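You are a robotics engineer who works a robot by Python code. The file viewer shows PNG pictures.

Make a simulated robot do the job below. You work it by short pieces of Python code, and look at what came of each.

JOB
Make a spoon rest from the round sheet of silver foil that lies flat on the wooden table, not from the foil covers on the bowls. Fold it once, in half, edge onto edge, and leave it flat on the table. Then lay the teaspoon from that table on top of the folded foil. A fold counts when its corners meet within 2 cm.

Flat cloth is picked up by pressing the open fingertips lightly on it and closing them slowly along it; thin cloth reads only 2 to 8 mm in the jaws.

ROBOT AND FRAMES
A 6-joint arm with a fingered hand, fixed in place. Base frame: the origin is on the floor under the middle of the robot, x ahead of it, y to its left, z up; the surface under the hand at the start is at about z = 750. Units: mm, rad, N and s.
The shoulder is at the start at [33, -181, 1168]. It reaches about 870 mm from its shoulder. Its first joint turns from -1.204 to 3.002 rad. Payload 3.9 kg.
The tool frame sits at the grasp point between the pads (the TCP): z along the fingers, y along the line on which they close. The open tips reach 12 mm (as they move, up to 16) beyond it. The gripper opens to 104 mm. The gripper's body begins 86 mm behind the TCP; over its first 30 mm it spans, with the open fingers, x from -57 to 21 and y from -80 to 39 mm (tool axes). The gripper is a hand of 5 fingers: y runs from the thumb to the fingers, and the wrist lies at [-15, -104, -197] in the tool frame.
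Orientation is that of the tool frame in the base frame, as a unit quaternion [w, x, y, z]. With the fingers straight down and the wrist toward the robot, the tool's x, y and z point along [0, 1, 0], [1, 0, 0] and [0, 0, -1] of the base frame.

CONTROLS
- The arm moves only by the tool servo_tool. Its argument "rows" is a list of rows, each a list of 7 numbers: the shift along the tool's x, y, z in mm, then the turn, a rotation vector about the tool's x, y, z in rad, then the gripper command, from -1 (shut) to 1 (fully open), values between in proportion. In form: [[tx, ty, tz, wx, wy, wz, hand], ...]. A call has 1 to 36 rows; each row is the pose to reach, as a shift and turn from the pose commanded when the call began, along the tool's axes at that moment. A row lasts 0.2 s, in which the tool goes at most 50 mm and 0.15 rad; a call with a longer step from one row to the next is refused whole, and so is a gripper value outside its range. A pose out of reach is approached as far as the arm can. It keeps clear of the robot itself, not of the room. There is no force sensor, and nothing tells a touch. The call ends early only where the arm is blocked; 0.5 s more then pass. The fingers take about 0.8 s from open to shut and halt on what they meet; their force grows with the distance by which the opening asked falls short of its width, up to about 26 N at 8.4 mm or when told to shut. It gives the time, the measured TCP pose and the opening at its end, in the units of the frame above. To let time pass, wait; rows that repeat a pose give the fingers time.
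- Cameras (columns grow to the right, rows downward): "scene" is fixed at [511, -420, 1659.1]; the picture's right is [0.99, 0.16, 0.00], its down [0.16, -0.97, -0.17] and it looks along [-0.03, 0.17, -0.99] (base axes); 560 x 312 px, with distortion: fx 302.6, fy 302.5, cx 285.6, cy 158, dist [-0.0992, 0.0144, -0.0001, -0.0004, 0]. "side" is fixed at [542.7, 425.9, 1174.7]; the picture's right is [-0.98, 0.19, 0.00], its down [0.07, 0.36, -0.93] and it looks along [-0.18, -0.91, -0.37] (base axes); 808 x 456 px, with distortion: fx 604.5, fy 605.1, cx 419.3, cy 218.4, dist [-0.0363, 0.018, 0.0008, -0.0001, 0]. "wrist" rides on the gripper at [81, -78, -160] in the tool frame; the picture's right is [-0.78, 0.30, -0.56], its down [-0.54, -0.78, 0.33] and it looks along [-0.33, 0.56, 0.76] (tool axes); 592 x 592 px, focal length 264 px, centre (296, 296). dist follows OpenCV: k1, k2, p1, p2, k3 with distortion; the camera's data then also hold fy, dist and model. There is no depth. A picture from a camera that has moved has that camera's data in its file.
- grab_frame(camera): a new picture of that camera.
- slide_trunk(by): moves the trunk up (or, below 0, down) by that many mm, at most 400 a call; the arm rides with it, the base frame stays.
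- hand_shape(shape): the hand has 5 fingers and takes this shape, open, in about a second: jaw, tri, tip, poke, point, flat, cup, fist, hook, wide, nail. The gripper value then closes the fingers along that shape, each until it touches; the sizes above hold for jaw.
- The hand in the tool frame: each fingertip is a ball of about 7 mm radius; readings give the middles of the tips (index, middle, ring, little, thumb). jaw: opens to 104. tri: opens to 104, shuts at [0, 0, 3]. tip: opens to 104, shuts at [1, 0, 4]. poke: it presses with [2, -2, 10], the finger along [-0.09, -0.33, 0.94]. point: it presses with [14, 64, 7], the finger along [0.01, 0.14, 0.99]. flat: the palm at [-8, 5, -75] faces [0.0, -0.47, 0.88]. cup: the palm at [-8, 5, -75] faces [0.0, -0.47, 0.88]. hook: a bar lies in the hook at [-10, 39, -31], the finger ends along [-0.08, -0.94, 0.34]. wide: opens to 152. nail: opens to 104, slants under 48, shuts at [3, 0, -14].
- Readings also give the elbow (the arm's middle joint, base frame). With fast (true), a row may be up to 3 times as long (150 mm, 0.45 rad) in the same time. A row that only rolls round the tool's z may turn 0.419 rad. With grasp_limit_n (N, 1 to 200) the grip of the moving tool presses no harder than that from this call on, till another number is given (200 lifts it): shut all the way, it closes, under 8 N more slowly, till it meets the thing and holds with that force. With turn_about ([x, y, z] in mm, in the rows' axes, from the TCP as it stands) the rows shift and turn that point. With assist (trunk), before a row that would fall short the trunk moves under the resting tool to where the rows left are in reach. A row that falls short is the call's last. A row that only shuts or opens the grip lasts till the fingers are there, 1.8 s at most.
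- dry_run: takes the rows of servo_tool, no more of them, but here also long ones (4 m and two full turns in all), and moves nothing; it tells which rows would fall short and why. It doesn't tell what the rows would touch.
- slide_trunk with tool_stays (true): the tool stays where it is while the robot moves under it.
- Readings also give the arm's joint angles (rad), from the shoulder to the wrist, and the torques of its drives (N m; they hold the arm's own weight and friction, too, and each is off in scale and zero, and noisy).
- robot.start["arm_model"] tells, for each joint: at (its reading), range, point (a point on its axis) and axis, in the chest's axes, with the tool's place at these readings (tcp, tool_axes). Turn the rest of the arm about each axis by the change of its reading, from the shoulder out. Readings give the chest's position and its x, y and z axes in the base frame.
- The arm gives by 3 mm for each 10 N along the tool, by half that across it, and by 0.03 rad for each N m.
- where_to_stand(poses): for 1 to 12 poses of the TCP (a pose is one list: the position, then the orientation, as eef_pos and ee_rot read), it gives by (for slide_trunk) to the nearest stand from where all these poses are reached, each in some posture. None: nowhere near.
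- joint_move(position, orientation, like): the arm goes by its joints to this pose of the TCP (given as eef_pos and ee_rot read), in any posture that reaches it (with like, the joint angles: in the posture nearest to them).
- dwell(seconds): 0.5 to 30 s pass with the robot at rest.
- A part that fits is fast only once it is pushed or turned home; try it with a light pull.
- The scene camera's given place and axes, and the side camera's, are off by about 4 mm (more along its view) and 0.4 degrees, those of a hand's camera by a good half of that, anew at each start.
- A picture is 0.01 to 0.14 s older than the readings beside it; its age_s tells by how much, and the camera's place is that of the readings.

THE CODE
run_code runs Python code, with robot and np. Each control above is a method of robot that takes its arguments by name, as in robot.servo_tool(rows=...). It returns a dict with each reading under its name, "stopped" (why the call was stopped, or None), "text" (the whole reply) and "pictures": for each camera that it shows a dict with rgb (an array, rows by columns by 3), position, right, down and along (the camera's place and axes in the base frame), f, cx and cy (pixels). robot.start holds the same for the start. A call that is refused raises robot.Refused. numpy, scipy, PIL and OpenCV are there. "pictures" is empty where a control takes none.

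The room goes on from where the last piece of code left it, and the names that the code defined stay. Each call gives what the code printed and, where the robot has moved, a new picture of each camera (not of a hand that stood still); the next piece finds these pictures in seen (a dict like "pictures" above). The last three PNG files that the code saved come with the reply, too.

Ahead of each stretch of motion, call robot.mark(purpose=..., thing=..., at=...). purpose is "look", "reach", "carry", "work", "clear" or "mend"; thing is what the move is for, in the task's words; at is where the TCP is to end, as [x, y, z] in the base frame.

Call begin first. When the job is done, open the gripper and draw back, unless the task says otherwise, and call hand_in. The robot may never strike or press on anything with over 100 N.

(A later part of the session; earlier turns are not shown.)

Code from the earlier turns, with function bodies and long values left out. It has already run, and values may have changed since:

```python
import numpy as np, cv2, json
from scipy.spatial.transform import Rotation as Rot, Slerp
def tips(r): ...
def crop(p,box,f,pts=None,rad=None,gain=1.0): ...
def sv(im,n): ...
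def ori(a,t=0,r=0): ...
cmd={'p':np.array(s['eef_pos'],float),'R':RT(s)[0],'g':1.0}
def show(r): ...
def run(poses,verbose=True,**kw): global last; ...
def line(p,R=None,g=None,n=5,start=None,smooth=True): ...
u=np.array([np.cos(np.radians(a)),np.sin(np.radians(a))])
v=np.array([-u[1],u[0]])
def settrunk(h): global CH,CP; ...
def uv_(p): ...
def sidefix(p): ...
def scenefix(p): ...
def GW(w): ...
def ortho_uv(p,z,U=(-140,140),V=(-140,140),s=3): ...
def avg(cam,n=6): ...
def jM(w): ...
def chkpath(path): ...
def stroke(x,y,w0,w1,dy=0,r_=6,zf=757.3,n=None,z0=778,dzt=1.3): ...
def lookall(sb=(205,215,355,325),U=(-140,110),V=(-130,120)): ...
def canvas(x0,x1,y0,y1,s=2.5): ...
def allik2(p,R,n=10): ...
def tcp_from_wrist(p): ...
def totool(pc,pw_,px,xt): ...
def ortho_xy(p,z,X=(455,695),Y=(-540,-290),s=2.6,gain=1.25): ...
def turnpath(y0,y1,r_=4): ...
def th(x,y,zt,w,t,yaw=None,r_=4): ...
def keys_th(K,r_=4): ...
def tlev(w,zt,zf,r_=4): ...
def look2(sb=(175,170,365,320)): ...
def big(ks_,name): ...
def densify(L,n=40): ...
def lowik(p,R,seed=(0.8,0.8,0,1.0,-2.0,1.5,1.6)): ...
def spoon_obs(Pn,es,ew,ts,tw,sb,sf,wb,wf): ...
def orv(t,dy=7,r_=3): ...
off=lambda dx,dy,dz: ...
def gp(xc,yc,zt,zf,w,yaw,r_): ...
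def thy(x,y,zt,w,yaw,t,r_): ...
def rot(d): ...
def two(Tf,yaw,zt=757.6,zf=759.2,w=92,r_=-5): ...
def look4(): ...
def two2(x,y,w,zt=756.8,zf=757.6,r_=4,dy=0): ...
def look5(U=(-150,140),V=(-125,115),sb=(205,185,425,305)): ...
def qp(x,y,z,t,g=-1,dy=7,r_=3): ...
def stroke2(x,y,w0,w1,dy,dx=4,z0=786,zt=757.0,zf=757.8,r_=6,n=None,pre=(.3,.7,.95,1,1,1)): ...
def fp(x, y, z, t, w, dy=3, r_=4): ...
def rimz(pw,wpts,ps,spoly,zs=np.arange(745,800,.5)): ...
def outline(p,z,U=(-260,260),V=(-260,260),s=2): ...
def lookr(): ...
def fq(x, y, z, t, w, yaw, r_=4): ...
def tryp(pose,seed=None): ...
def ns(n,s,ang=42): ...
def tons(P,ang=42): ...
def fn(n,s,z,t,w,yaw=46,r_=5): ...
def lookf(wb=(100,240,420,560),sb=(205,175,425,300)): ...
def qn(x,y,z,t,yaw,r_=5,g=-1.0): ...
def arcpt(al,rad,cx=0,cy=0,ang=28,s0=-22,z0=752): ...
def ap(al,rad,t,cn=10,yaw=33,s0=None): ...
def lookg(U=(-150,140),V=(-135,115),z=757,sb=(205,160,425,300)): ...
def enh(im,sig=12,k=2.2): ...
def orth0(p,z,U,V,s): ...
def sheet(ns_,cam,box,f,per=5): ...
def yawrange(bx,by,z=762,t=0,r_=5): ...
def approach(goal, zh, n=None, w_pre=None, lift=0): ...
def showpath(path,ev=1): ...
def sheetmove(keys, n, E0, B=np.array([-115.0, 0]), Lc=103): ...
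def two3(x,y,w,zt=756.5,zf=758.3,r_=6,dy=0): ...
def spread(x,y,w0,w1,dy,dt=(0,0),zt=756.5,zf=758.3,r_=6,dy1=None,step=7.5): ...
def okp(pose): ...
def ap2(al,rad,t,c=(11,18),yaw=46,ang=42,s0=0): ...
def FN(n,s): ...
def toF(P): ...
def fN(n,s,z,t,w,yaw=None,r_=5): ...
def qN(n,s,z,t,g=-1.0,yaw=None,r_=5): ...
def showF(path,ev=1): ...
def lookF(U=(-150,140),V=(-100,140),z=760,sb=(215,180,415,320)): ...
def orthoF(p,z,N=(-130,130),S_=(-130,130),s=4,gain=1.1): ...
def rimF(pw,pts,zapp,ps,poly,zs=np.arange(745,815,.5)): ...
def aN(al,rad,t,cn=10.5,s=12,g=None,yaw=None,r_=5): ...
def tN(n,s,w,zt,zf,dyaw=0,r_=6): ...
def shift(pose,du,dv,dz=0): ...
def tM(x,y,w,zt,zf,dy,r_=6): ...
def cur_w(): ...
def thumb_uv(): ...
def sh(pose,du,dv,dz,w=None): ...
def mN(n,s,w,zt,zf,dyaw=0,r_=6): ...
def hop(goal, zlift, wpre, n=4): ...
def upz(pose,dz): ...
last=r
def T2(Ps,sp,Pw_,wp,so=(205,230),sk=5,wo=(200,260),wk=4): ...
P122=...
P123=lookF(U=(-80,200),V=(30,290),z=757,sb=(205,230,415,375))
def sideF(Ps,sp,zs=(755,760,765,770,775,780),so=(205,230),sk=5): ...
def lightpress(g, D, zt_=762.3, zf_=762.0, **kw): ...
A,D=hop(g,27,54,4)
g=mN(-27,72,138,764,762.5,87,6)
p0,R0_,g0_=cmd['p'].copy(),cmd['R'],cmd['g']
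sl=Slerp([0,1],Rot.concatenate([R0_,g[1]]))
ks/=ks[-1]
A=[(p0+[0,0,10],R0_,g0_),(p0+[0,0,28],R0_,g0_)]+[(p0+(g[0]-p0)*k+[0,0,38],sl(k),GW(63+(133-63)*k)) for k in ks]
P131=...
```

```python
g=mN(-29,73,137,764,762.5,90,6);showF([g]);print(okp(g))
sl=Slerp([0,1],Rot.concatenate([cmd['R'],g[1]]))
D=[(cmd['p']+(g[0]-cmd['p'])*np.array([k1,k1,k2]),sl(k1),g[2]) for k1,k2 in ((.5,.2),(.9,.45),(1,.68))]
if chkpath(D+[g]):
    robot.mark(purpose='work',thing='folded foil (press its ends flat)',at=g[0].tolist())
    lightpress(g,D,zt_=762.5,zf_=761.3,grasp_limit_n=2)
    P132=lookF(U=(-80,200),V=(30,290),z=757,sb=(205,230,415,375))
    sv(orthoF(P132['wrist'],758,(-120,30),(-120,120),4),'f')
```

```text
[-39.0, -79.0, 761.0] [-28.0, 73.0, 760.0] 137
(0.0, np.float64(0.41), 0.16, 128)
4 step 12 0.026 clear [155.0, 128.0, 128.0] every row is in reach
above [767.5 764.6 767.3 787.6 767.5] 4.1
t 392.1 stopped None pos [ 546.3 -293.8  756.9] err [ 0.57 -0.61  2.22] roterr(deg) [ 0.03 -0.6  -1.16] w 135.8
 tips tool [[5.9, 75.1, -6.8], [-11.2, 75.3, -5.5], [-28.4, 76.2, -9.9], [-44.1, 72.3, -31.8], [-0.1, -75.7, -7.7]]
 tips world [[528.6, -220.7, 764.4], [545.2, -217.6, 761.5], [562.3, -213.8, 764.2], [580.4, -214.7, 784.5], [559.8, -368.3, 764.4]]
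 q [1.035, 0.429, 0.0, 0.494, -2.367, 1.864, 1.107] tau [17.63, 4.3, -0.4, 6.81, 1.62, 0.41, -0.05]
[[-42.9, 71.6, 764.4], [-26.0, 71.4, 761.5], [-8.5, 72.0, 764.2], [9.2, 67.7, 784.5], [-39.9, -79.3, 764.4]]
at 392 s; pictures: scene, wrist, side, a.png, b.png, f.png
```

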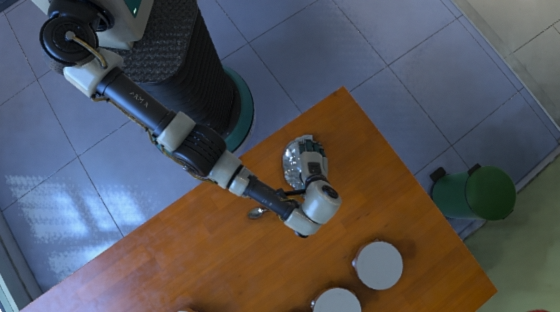

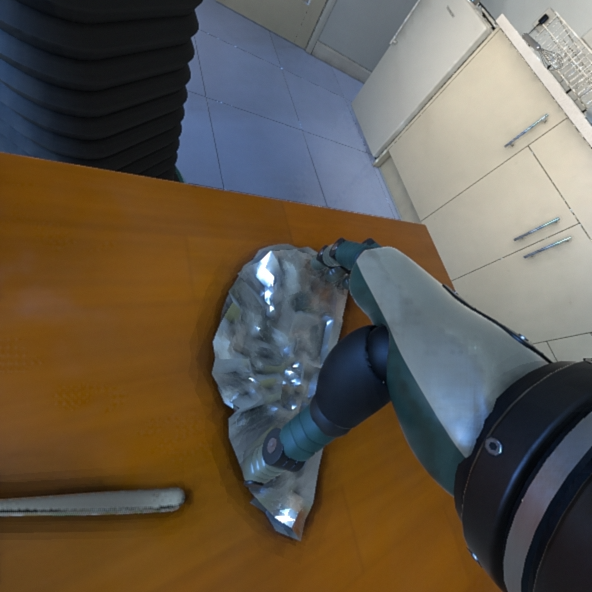

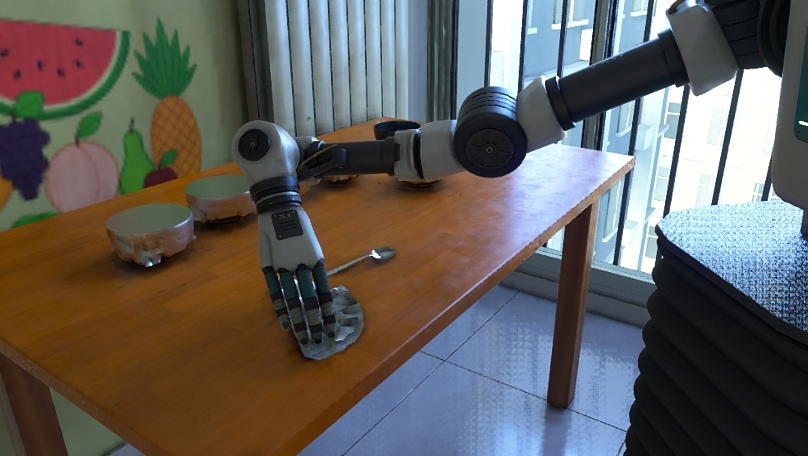

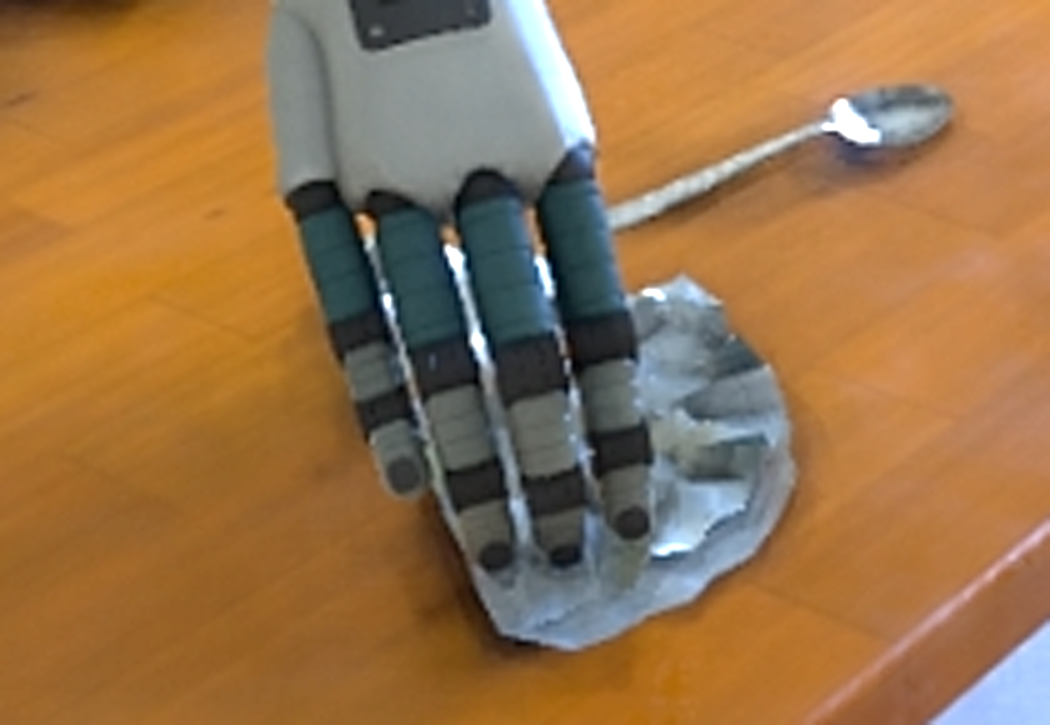

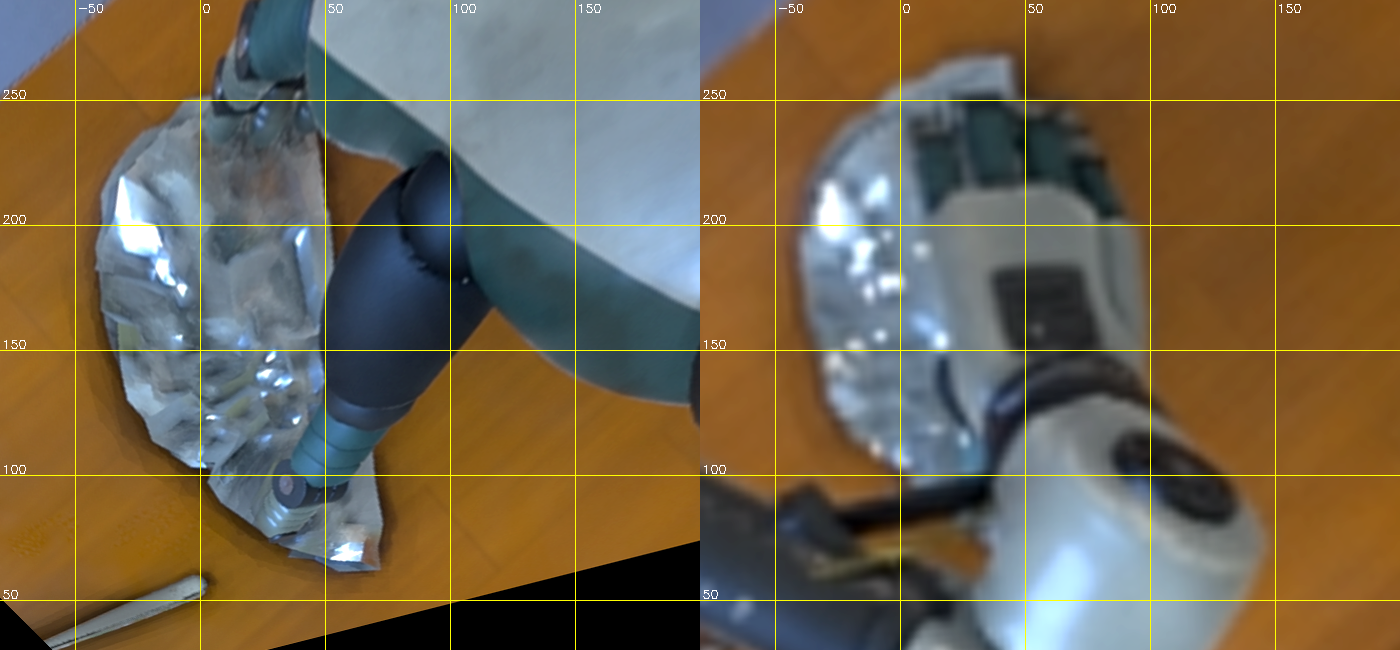

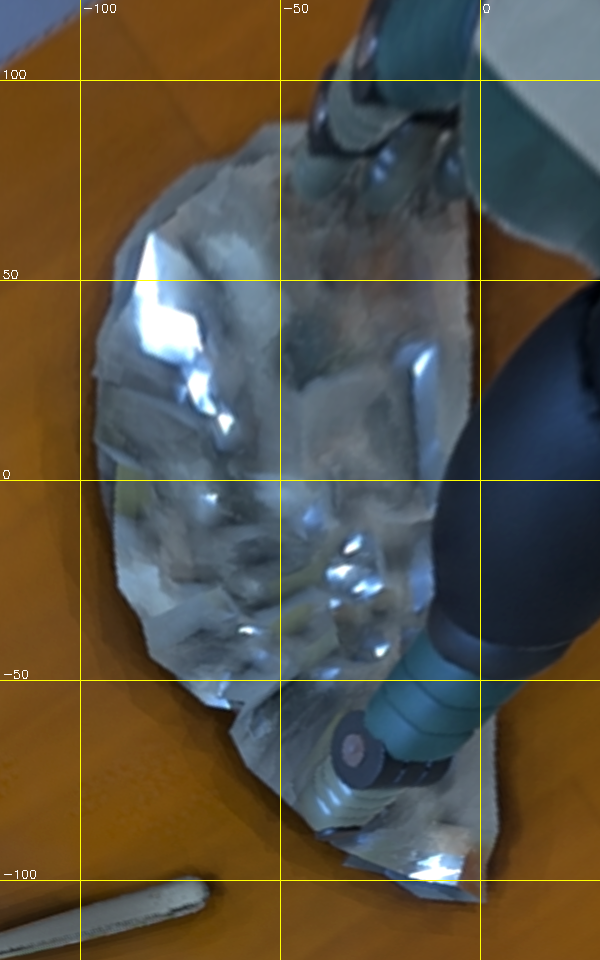

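```python
print([np.round(j['range'],2).tolist() for j in robot.start['arm_model']['joints']] if 'joints' in robot.start['arm_model'] else robot.start['arm_model'].keys())
sv(np.vstack([ortho_uv(P122['wrist'],757,(-145,15),(-20,80),7),ortho_uv(P123['wrist'],757,(-145,15),(-20,80),7)]),'e')
for yw in (102,108,114):
  for t in (-8,0,8):
    for r_ in (2,6):
        o=[]
        for z in (761,785):
            ps_=qn(-68,30,z,t,yw,r_);q,e=lowik(ps_[0],ps_[1]);o.append((round(float(e),1),np.round(q[3:6],2).tolist()))
        print(yw,t,r_,o)
```

```text
dict_keys(['at', 'range', 'point', 'axis', 'slides', 'tcp', 'tool_axes'])
102 -8 2 [(0.0, [0.17, -2.32, 1.95]), (3.9, [0.23, -2.3, 2.01])]
102 -8 6 [(5.2, [0.05, -2.44, 1.92]), (0.4, [0.05, -2.46, 1.97])]
102 0 2 [(0.0, [0.59, -2.19, 1.97]), (2.5, [0.67, -2.15, 2.01])]
102 0 6 [(0.0, [0.49, -2.3, 1.99]), (10.0, [0.53, -2.27, 2.01])]
102 8 2 [(0.0, [0.82, -2.2, 1.94]), (0.0, [0.87, -2.17, 1.99])]
102 8 6 [(0.0, [0.75, -2.29, 1.97]), (4.5, [0.81, -2.24, 2.01])]
108 -8 2 [(3.2, [0.06, -2.46, 1.94]), (1.4, [0.11, -2.45, 2.01])]
108 -8 6 [(8.8, [0.06, -2.51, 1.95]), (4.0, [0.07, -2.52, 2.0])]
108 0 2 [(0.0, [0.55, -2.28, 2.01]), (13.4, [0.66, -2.19, 2.01])]
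108 0 6 [(1.6, [0.42, -2.41, 2.01]), (11.8, [0.23, -2.52, 2.01])]
108 8 2 [(0.0, [0.8, -2.26, 1.98]), (4.6, [0.87, -2.21, 2.01])]
108 8 6 [(0.8, [0.73, -2.35, 2.01]), (13.6, [0.83, -2.26, 2.01])]
114 -8 2 [(6.7, [0.07, -2.53, 1.96]), (2.0, [0.05, -2.56, 2.01])]
114 -8 6 [(11.6, [0.07, -2.58, 1.98]), (7.1, [0.03, -2.62, 2.01])]
114 0 2 [(6.1, [0.41, -2.42, 2.01]), (15.4, [0.19, -2.56, 2.01])]
114 0 6 [(3.7, [0.3, -2.54, 2.01]), (10.7, [0.15, -2.63, 2.01])]
114 8 2 [(1.9, [0.79, -2.31, 2.01]), (13.5, [0.89, -2.22, 2.01])]
114 8 6 [(9.1, [0.72, -2.39, 2.01]), (22.2, [0.85, -2.28, 2.01])]
at 392 s; pictures: e.png
```

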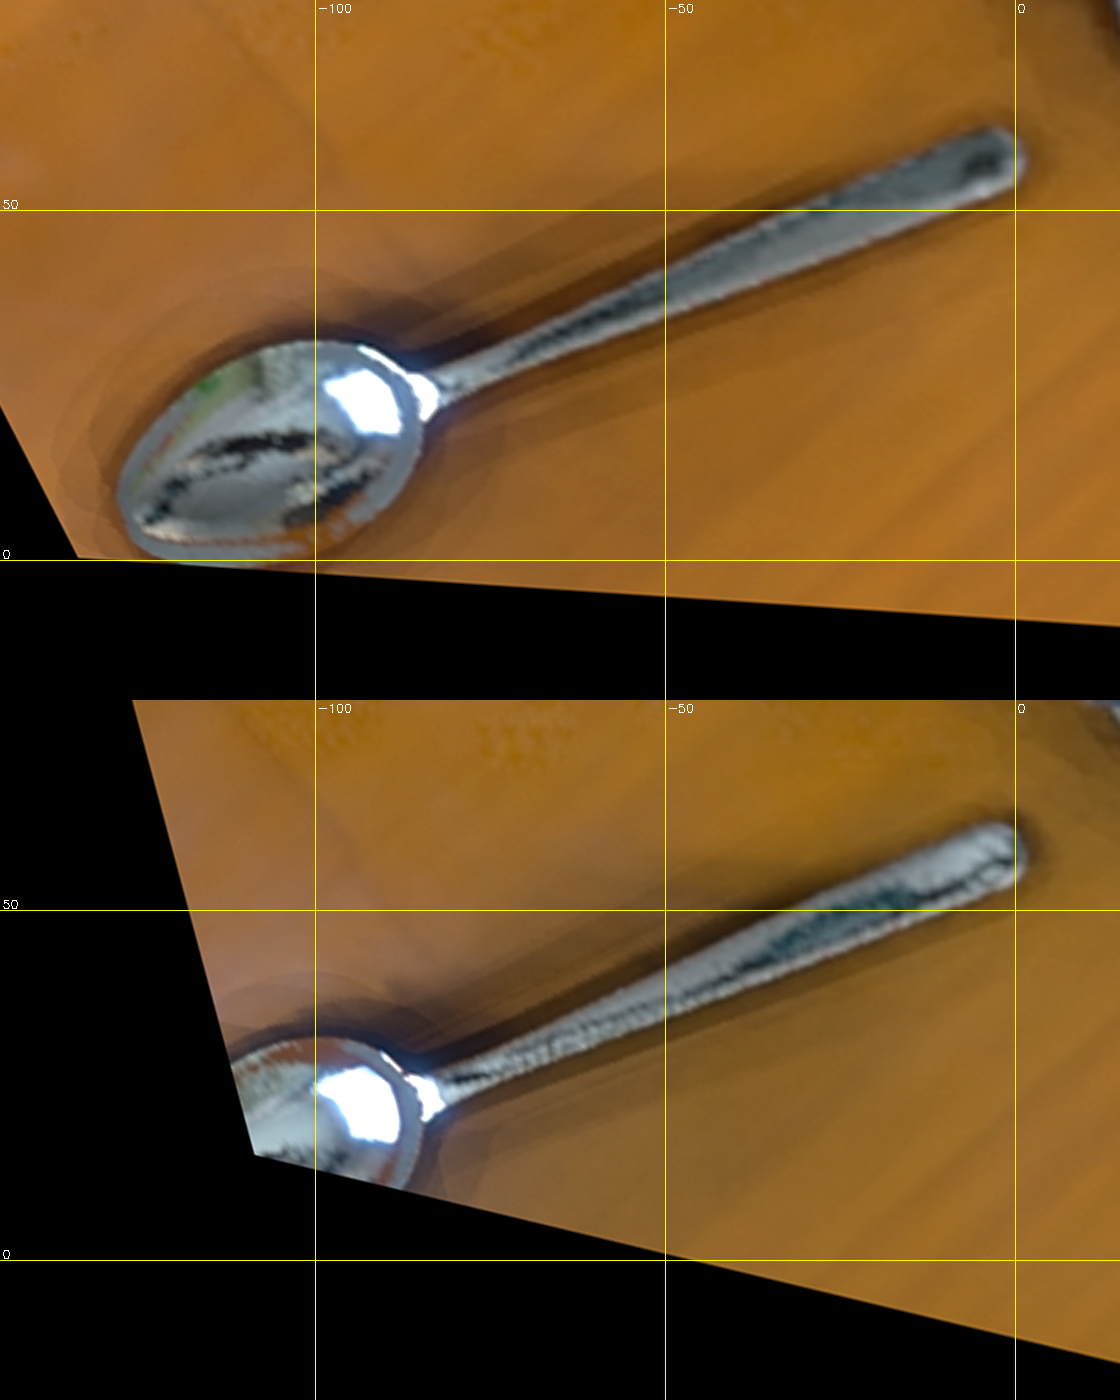

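```python
print(np.round(robot.start['arm_model']['range'],2).tolist())
for tr in (-10,5,20):
  settrunk(tr)
  for yw in (108,115):
    for t in (3,8):
        o=[]
        for z in (761,780,800):
            ps_=qn(-68.8,29.3,z,t,yw,3);q,e=lowik(ps_[0],ps_[1]);o.append((round(float(e),1),np.round(q[3:6],2).tolist()))
        print(tr,yw,t,o)
  print('  place',[okp(qn(22,172,z,3,yw,3)) for z in (768,815) for yw in (12,25)])
settrunk(-24)
```

```text
[[-1.15, 2.97], [-0.4, 2.57], [0.0, 0.0], [0.03, 2.51], [-2.86, 2.86], [-2.01, 2.01], [-3.0, 3.0]]
-10 108 3 [(0.0, [0.55, -2.33, 1.96]), (0.0, [0.61, -2.31, 2.01]), (11.1, [0.69, -2.24, 2.01])]
-10 108 8 [(0.0, [0.72, -2.31, 1.95]), (0.0, [0.76, -2.29, 1.99]), (6.2, [0.83, -2.25, 2.01])]
-10 115 3 [(0.0, [0.51, -2.42, 1.99]), (8.3, [0.48, -2.44, 2.01]), (17.3, [0.27, -2.57, 2.01])]
-10 115 8 [(0.0, [0.7, -2.39, 1.99]), (6.1, [0.76, -2.35, 2.01]), (16.4, [0.85, -2.27, 2.01])]
  place [(0.0, np.float64(1.46), 0.11, 88), (0.0, np.float64(1.36), 0.4, 93), (0.0, np.float64(1.54), 0.05, 101), (0.0, np.float64(1.44), 0.33, 107)]
5 108 3 [(0.0, [0.42, -2.39, 1.9]), (0.0, [0.51, -2.36, 1.95]), (0.0, [0.58, -2.33, 2.0])]
5 108 8 [(0.0, [0.63, -2.36, 1.9]), (0.0, [0.69, -2.34, 1.95]), (0.0, [0.74, -2.32, 1.99])]
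5 115 3 [(0.0, [0.37, -2.49, 1.92]), (0.0, [0.47, -2.45, 1.98]), (6.9, [0.44, -2.47, 2.01])]
5 115 8 [(0.0, [0.61, -2.43, 1.93]), (0.0, [0.67, -2.41, 1.98]), (6.4, [0.72, -2.37, 2.01])]
  place [(0.0, np.float64(1.41), 0.14, 101), (0.0, np.float64(1.31), 0.43, 107), (0.0, np.float64(1.49), 0.08, 113), (0.0, np.float64(1.39), 0.36, 119)]
20 108 3 [(0.0, [0.2, -2.48, 1.8]), (0.0, [0.37, -2.42, 1.89]), (0.0, [0.47, -2.38, 1.95])]
20 108 8 [(0.0, [0.52, -2.41, 1.84]), (0.0, [0.6, -2.38, 1.9]), (0.0, [0.66, -2.36, 1.95])]
20 115 3 [(1.4, [0.08, -2.61, 1.77]), (0.0, [0.3, -2.53, 1.9]), (0.0, [0.43, -2.48, 1.98])]
20 115 8 [(0.0, [0.49, -2.48, 1.87]), (0.0, [0.58, -2.45, 1.93]), (0.0, [0.64, -2.43, 1.98])]
  place [(0.0, np.float64(1.36), 0.18, 114), (0.0, np.float64(1.25), 0.47, 121), (0.0, np.float64(1.45), 0.11, 125), (0.0, np.float64(1.34), 0.39, 132)]
at 392 s; pictures: none, as the robot has not moved
```

```python
gS=qn(-68.8,29.3,760.5,3,113,3,GW(22))
robot.mark(purpose='reach',thing='teaspoon',at=gS[0].tolist())
r=robot.slide_trunk(by=34);last=r;settrunk(10);cmd['p']=cmd['p']+[0,0,34];show(r)
pre=qn(-68.8,29.3,793,3,110,3,GW(17))
A=line(pre[0],pre[1],pre[2],8)
A=[(p_+[0,0,6*np.sin(np.pi*(i+1)/8)],R_,g_) for i,(p_,R_,g_) in enumerate(A)]
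showpath(A)
if not r['stopped'] and np.linalg.norm(np.array(r['eef_pos'])-cmd['p'])<6 and chkpath(A):
    run(A,grasp_limit_n=200)
P133=lookF(U=(-150,130),V=(-20,290),z=760,sb=(245,225,415,370))
```

```text
t 393.2 stopped None pos [ 547.5 -293.2  789.3] err [ 1.77 -0.01  0.62] roterr(deg) [ 0.02 -0.49 -1.16] w 135.8
 tips tool [[5.9, 75.1, -6.8], [-11.2, 75.3, -5.5], [-28.4, 76.2, -9.9], [-44.1, 72.3, -31.8], [-0.1, -75.7, -7.7]]
 tips world [[529.8, -220.1, 796.8], [546.4, -217.0, 793.9], [563.5, -213.2, 796.6], [581.7, -214.1, 816.9], [561.0, -367.7, 796.8]]
 q [1.073, 0.419, 0.0, 0.37, -2.409, 1.824, 1.063] tau [18.12, 3.81, -0.29, 6.61, 1.6, 0.44, -0.06]
[24.0, 81.0, 797.0] [17.0, 228.0, 795.0] 132
[14.0, 74.0, 796.0] [7.0, 206.0, 793.0] 118
[0.0, 63.0, 795.0] [-8.0, 176.0, 791.0] 99
[-16.0, 50.0, 796.0] [-23.0, 141.0, 792.0] 77
[-33.0, 37.0, 797.0] [-38.0, 107.0, 793.0] 55
[-48.0, 26.0, 796.0] [-50.0, 77.0, 793.0] 36
[-59.0, 18.0, 795.0] [-58.0, 56.0, 792.0] 22
[-64.0, 15.0, 793.0] [-61.0, 48.0, 790.0] 17
8 step 29 0.033 clear [168.0, 180.0, 188.0, 187.0] every row is in reach
t 395.3 stopped None pos [ 465.6 -425.8  796.5] err [-3.26  2.22  1.71] roterr(deg) [ 0.17 -0.27 -1.25] w 27.8
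 tips tool [[5.8, 16.6, 3.0], [-11.3, 17.1, 3.8], [-28.3, 17.3, 0.2], [-43.3, 24.7, -11.4], [-0.1, -25.6, 2.9]]
 tips world [[454.7, -412.1, 792.9], [470.7, -406.3, 791.3], [486.8, -400.4, 794.1], [499.0, -387.9, 804.6], [473.8, -450.2, 794.9]]
 q [0.855, 0.679, 0.0, 0.641, -2.295, 2.005, 0.813] tau [14.7, 7.63, -0.35, 6.27, 1.5, 0.48, -0.05]
[[-151.3, -102.7, 792.9], [-134.5, -99.9, 791.3], [-117.6, -97.2, 794.1], [-103.3, -87.2, 804.6], [-139.7, -143.6, 794.9]]
at 395 s; pictures: scene, wrist, side, a.png, b.png
```

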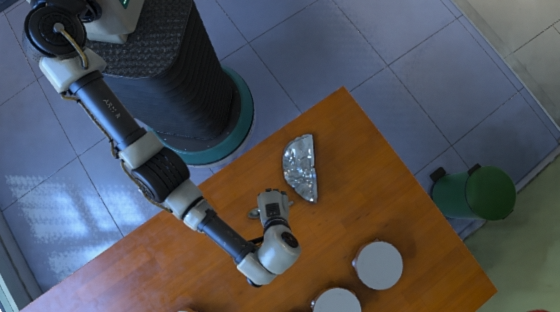

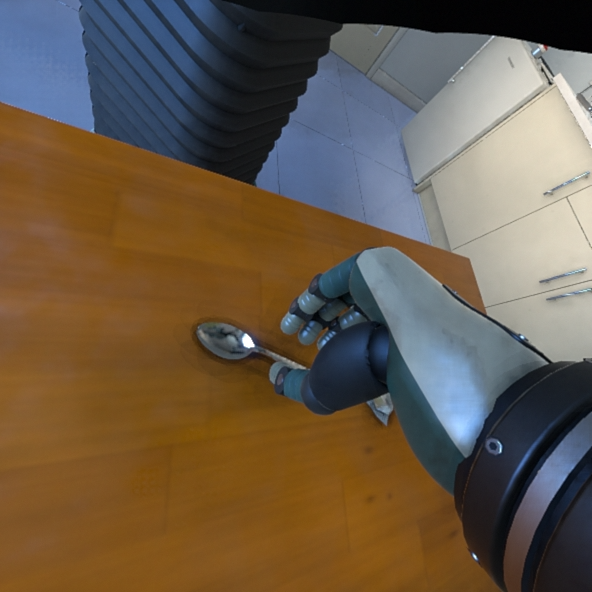

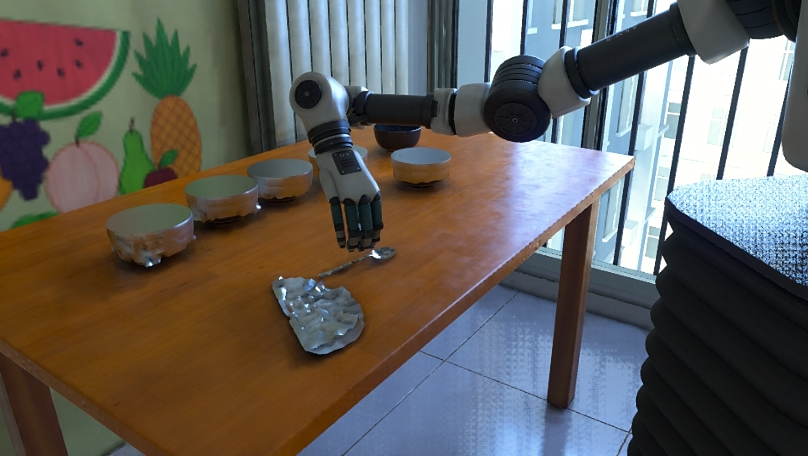

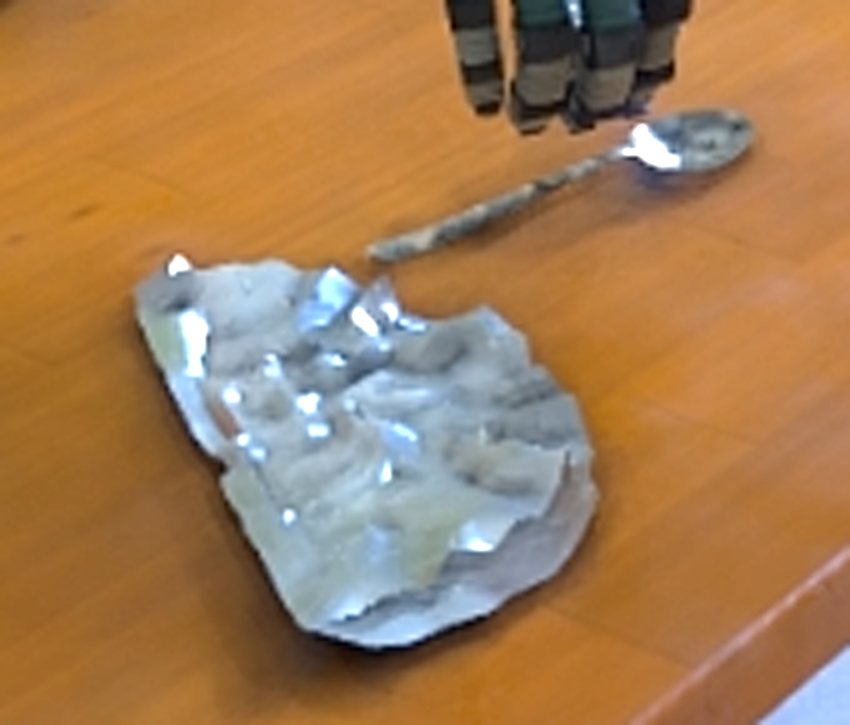

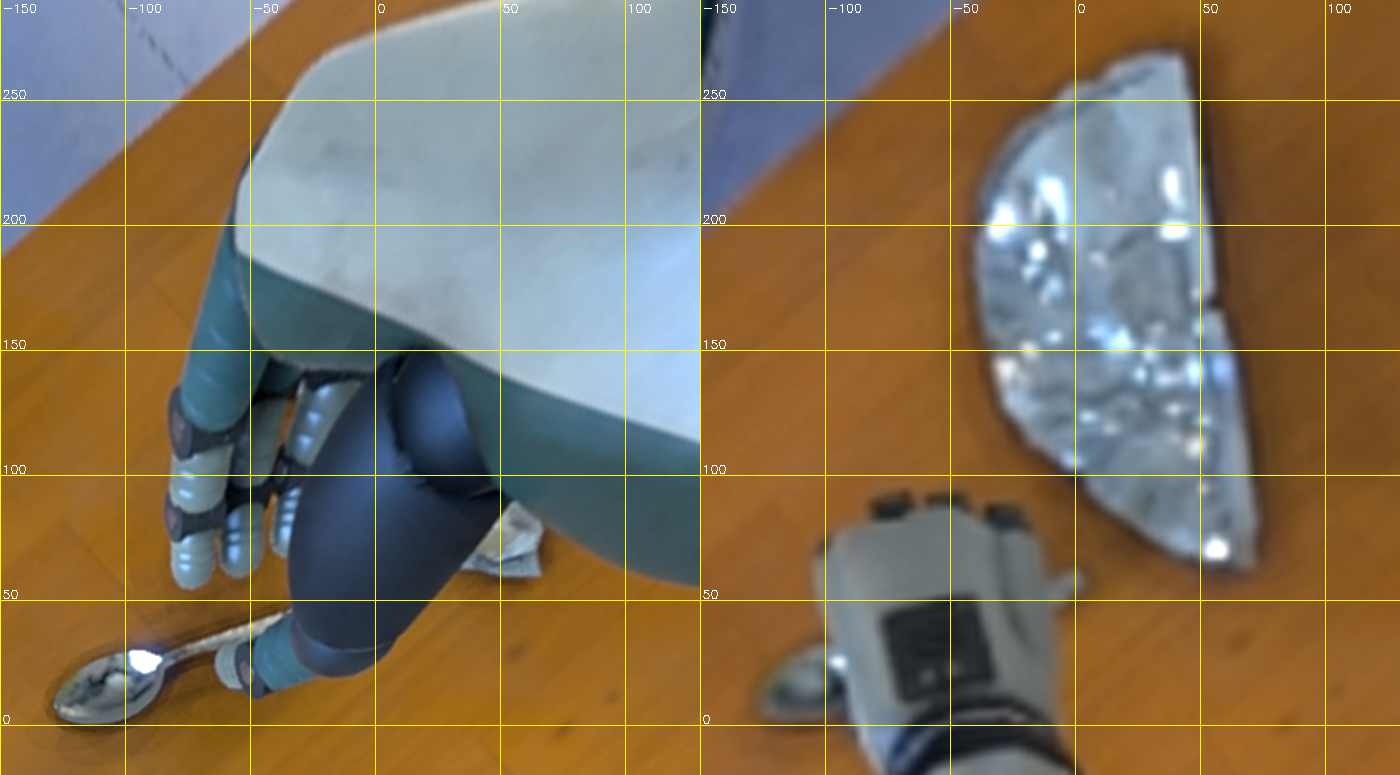

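```python
Ps=avg('side',12);Pc=avg('scene',16)
kw=dict(so=(245,225),sk=5)
for nm,sp in dict(t1=(567,450),t2=(548,515),t3=(497,545),t4=(425,590),t5=(335,620),b1=(597,490),b2=(555,575),b3=(490,612),b4=(400,646),le=(302,628),pA=(332,266),pB=(385,276),pC=(486,305),pD=(575,397),rt=(136,290),co=(180,256)).items():
    print(nm,sideF(Ps,sp,zs=(752,758,764,770,776),**kw))
sv(np.hstack([orthoF(scenefix(Pc),760,(-120,30),(-120,120),4,1.2),orthoF(P131['wrist'],765,(-120,30),(-120,120),4,1.3)]),'e')
sv(crop(sidefix(Ps),(260,262,378,365),10,None,7,1.5),'f')
```

```text
t1 [[-91, 26, 752], [-88, 35, 758], [-86, 45, 764], [-83, 55, 770], [-80, 64, 776]]
t2 [[-77, 55, 752], [-75, 64, 758], [-72, 73, 764], [-70, 82, 770], [-68, 92, 776]]
t3 [[-61, 63, 752], [-59, 72, 758], [-57, 82, 764], [-55, 91, 770], [-53, 100, 776]]
t4 [[-39, 76, 752], [-38, 85, 758], [-36, 94, 764], [-34, 103, 770], [-32, 112, 776]]
t5 [[-16, 81, 752], [-14, 90, 758], [-13, 99, 764], [-11, 107, 770], [-10, 116, 776]]
b1 [[-92, 48, 752], [-90, 57, 758], [-87, 66, 764], [-85, 76, 770], [-82, 85, 776]]
b2 [[-71, 82, 752], [-69, 91, 758], [-67, 99, 764], [-64, 108, 770], [-62, 117, 776]]
b3 [[-52, 91, 752], [-50, 100, 758], [-48, 109, 764], [-46, 118, 770], [-44, 126, 776]]
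b4 [[-28, 97, 752], [-26, 106, 758], [-25, 115, 764], [-23, 123, 770], [-21, 132, 776]]
le [[-8, 81, 752], [-6, 90, 758], [-5, 99, 764], [-4, 108, 770], [-2, 117, 776]]
pA [[-55, -101, 752], [-53, -90, 758], [-51, -78, 764], [-49, -67, 770], [-47, -55, 776]]
pB [[-68, -89, 752], [-66, -78, 758], [-64, -66, 764], [-62, -55, 770], [-59, -44, 776]]
pC [[-92, -61, 752], [-89, -50, 758], [-86, -39, 764], [-84, -28, 770], [-81, -17, 776]]
pD [[-101, 0, 752], [-98, 10, 758], [-95, 20, 764], [-93, 30, 770], [-90, 40, 776]]
rt [[2, -107, 752], [3, -96, 758], [5, -84, 764], [6, -73, 770], [7, -61, 776]]
co [[-14, -124, 752], [-12, -112, 758], [-11, -101, 764], [-9, -89, 770], [-8, -77, 776]]
at 395 s; pictures: e.png, f.png
```

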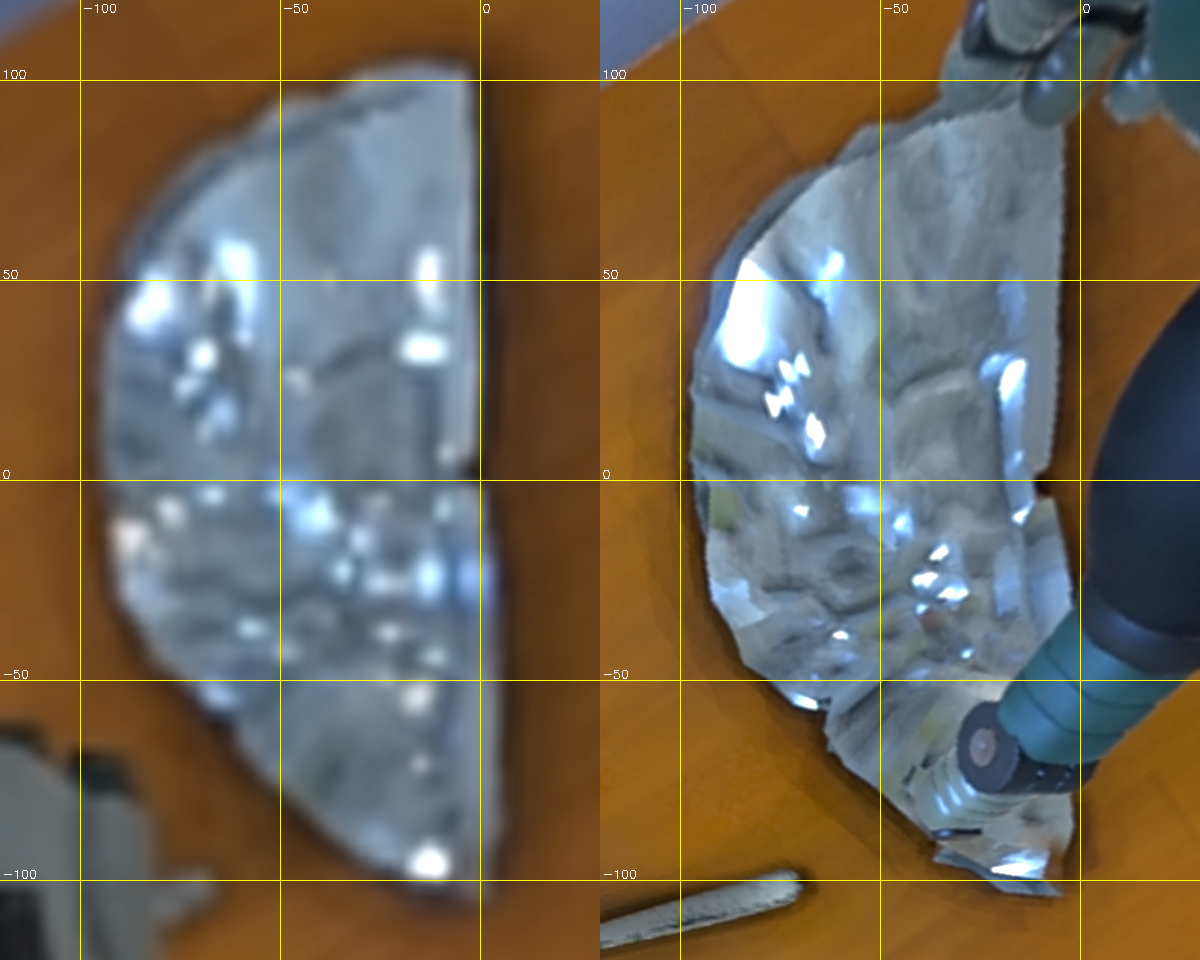

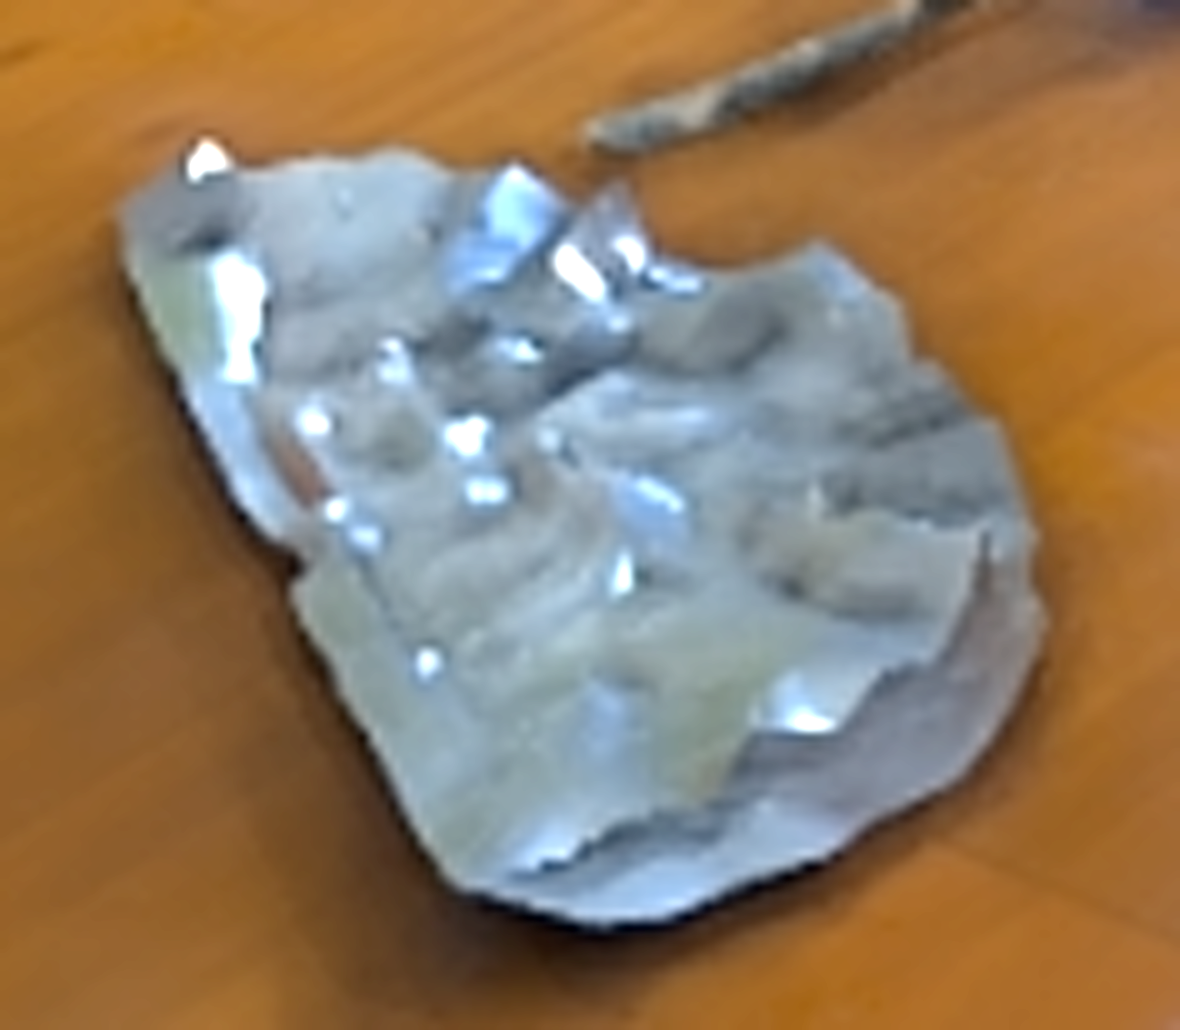

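```python
gS=qn(-68.3,29.6,760.8,3,113,3,GW(22))
sl=Slerp([0,1],Rot.concatenate([cmd['R'],gS[1]]))
D=[(cmd['p']+(gS[0]-cmd['p'])*k2,sl(k1),gS[2]) for k1,k2 in ((.2,.2),(.55,.45),(.9,.7),(1,.86))]
if chkpath(D+[gS]):
    run(D,grasp_limit_n=200)
    T=uv_(tips(last));print(T.round(1))
    Pw=avg('wrist',4);sv(crop(Pw,(170,270,370,430),6,tips(last),7,1.2),'e');sv(crop(sidefix(avg('side',6)),(310,225,410,290),12,tips(last),7,1.5),'f')
```

```text
5 step 8 0.018 clear [181.0, 163.0, 159.0] every row is in reach
t 397.0 stopped None pos [ 466.8 -424.2  767.7] err [-2.45  3.53  0.6 ] roterr(deg) [ 0.04 -0.44 -1.46] w 21.1
 tips tool [[5.3, 18.1, 3.2], [-11.7, 18.3, 5.1], [-28.6, 18.8, 0.0], [-43.6, 21.0, -12.5], [0.2, -18.9, 2.1]]
 tips world [[455.2, -409.5, 763.8], [470.9, -403.3, 761.1], [486.5, -396.3, 765.4], [499.9, -388.0, 777.1], [473.5, -442.0, 766.6]]
 q [0.878, 0.649, 0.0, 0.538, -2.37, 1.946, 0.707] tau [15.79, 6.69, -0.32, 6.25, 1.29, 0.46, -0.05]
[[-80.   49.7 763.8]
 [-63.9  54.8 761.1]
 [-47.8  60.7 765.4]
 [-33.8  68.1 777.1]
 [-64.   16.  766.6]]
at 397 s; pictures: scene, wrist, side, e.png, f.png
```

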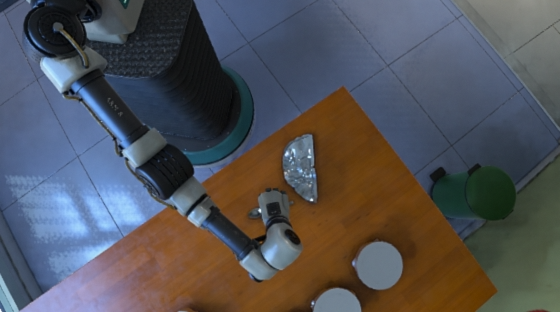

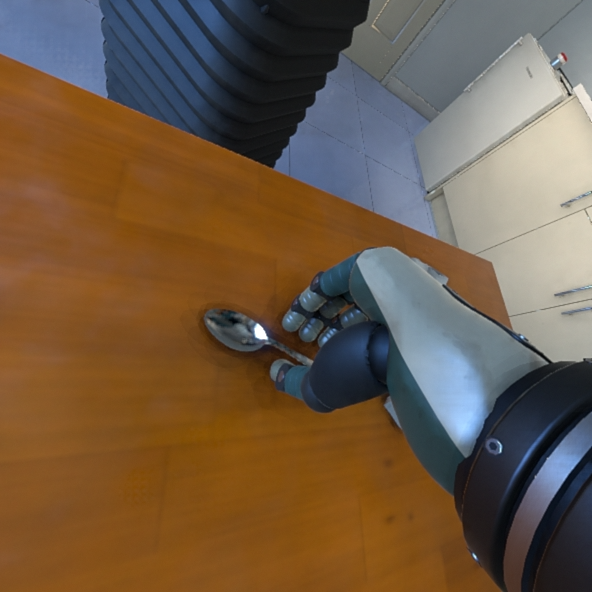

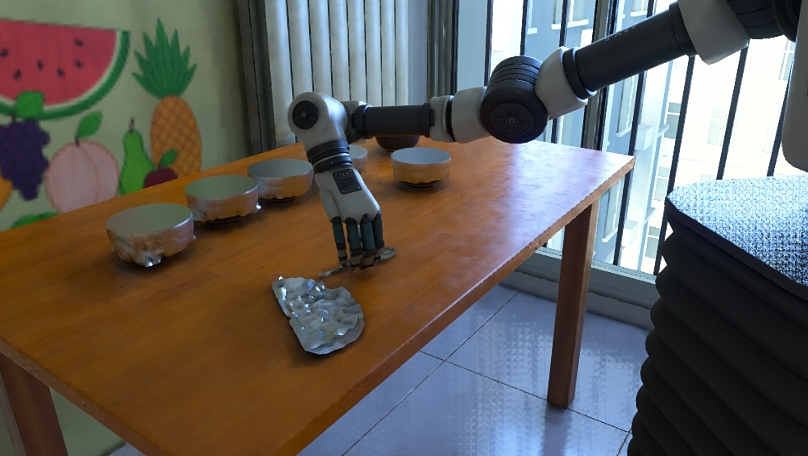

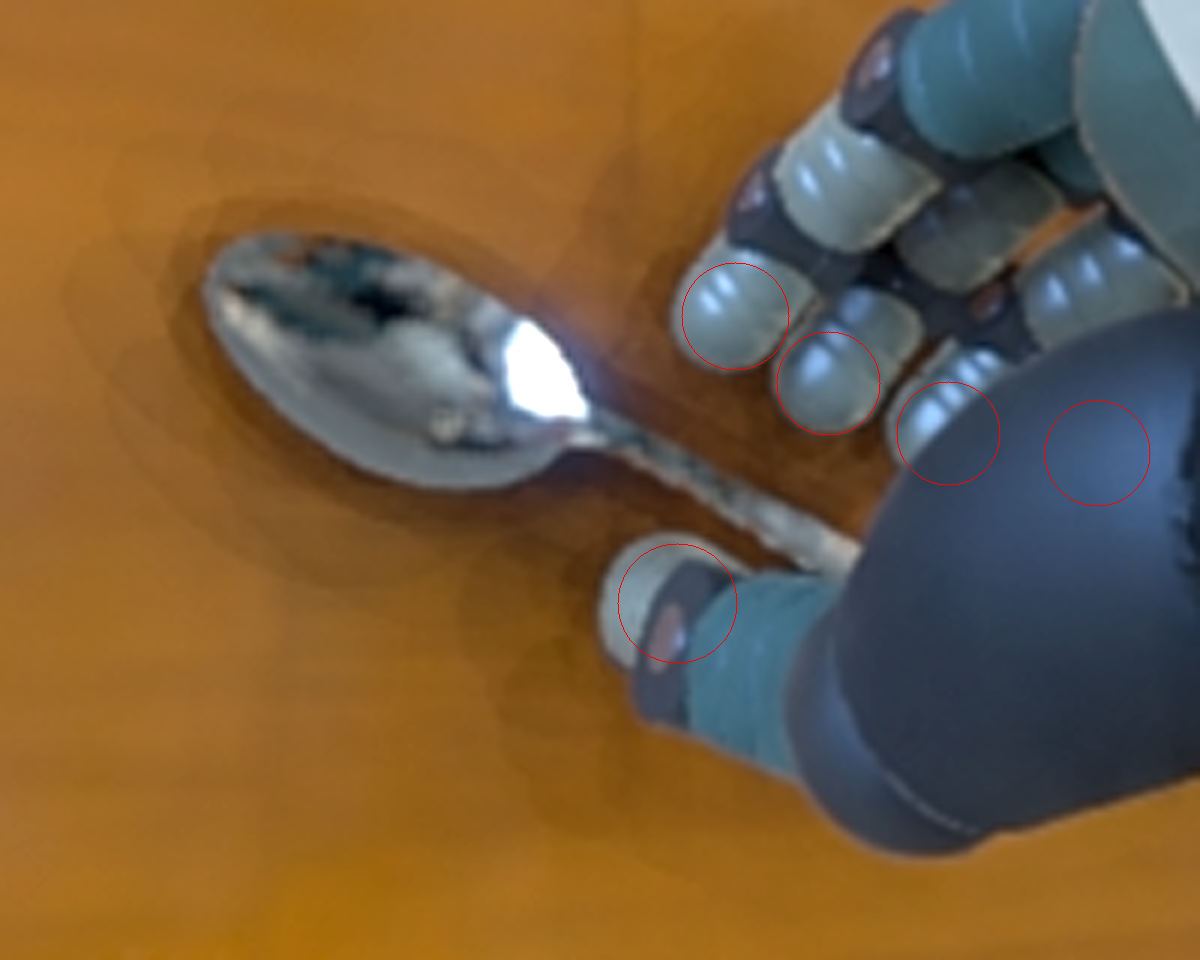

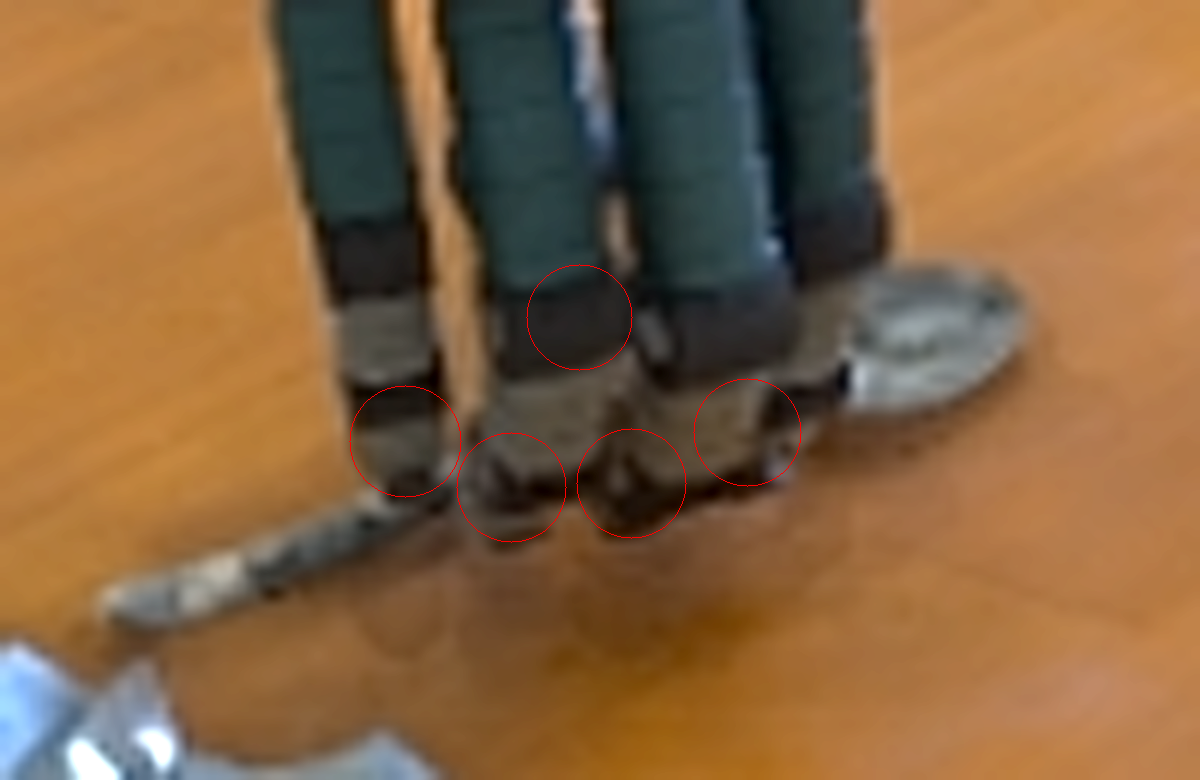

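```python
Rg=ori(113,0.5,3)
pg=cmd['p']+np.r_[u*1.2+v*(-3.0),-3.2]
D=[((cmd['p']+pg)/2,Slerp([0,1],Rot.concatenate([cmd['R'],Rg]))(.5),GW(22)),(pg,Rg,GW(22))]
if chkpath(D):
    run(D);print(uv_(tips(last)).round(1))
    C=[(pg,Rg,GW(w)) for w in (16,10,4,0)]+[(pg,Rg,-1.0)]
    run(C,grasp_limit_n=10);print(uv_(tips(last)).round(1))
    Pw=avg('wrist',4);sv(crop(Pw,(170,270,370,430),6,tips(last),7,1.2),'e');sv(crop(sidefix(avg('side',6)),(310,225,410,290),12,None,7,1.5),'f')
```

```text
2 step 2 0.022 clear [161.0, -99.0] every row is in reach
t 397.8 stopped None pos [ 469.3 -428.3  765.2] err [-1.36  2.34  1.3 ] roterr(deg) [ 0.09 -0.32 -1.31] w 21.1
 tips tool [[5.3, 18.1, 3.2], [-11.7, 18.3, 5.1], [-28.6, 18.8, 0.0], [-43.6, 21.0, -12.5], [0.2, -18.9, 2.1]]
 tips world [[457.6, -413.5, 762.1], [473.2, -407.1, 759.4], [488.9, -400.3, 763.7], [502.5, -392.4, 775.5], [476.0, -446.0, 763.3]]
 q [1.002, 0.641, 0.0, 0.312, -2.45, 1.908, 0.607] tau [15.58, 6.16, -0.26, 6.23, 1.45, 0.57, -0.04]
[[-77.9  45.5 762.1]
 [-61.8  50.8 759.4]
 [-45.7  56.6 763.7]
 [-31.5  63.5 775.5]
 [-61.7  11.9 763.3]]
t 400.6 stopped None pos [ 469.9 -427.9  765.7] err [-0.76  2.74  1.8 ] roterr(deg) [ 0.09 -0.32 -1.42] w 6.4
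 tips tool [[6.0, 9.3, 4.0], [-11.3, 9.5, 3.4], [-28.3, 6.1, -1.0], [-42.2, 6.9, -11.9], [0.9, -6.7, 2.6]]
 tips world [[460.7, -421.6, 761.9], [476.8, -415.0, 761.7], [494.0, -411.8, 765.3], [507.0, -405.7, 775.6], [471.4, -434.5, 763.2]]
 q [1.002, 0.641, 0.0, 0.314, -2.45, 1.908, 0.609] tau [15.5, 6.11, -0.31, 5.61, 1.15, 0.36, -0.09]
[[-75.2  37.3 761.9]
 [-58.8  42.7 761.7]
 [-41.4  44.7 765.3]
 [-28.   49.9 775.6]
 [-65.5  23.6 763.2]]
at 401 s; pictures: scene, wrist, side, e.png, f.png
```

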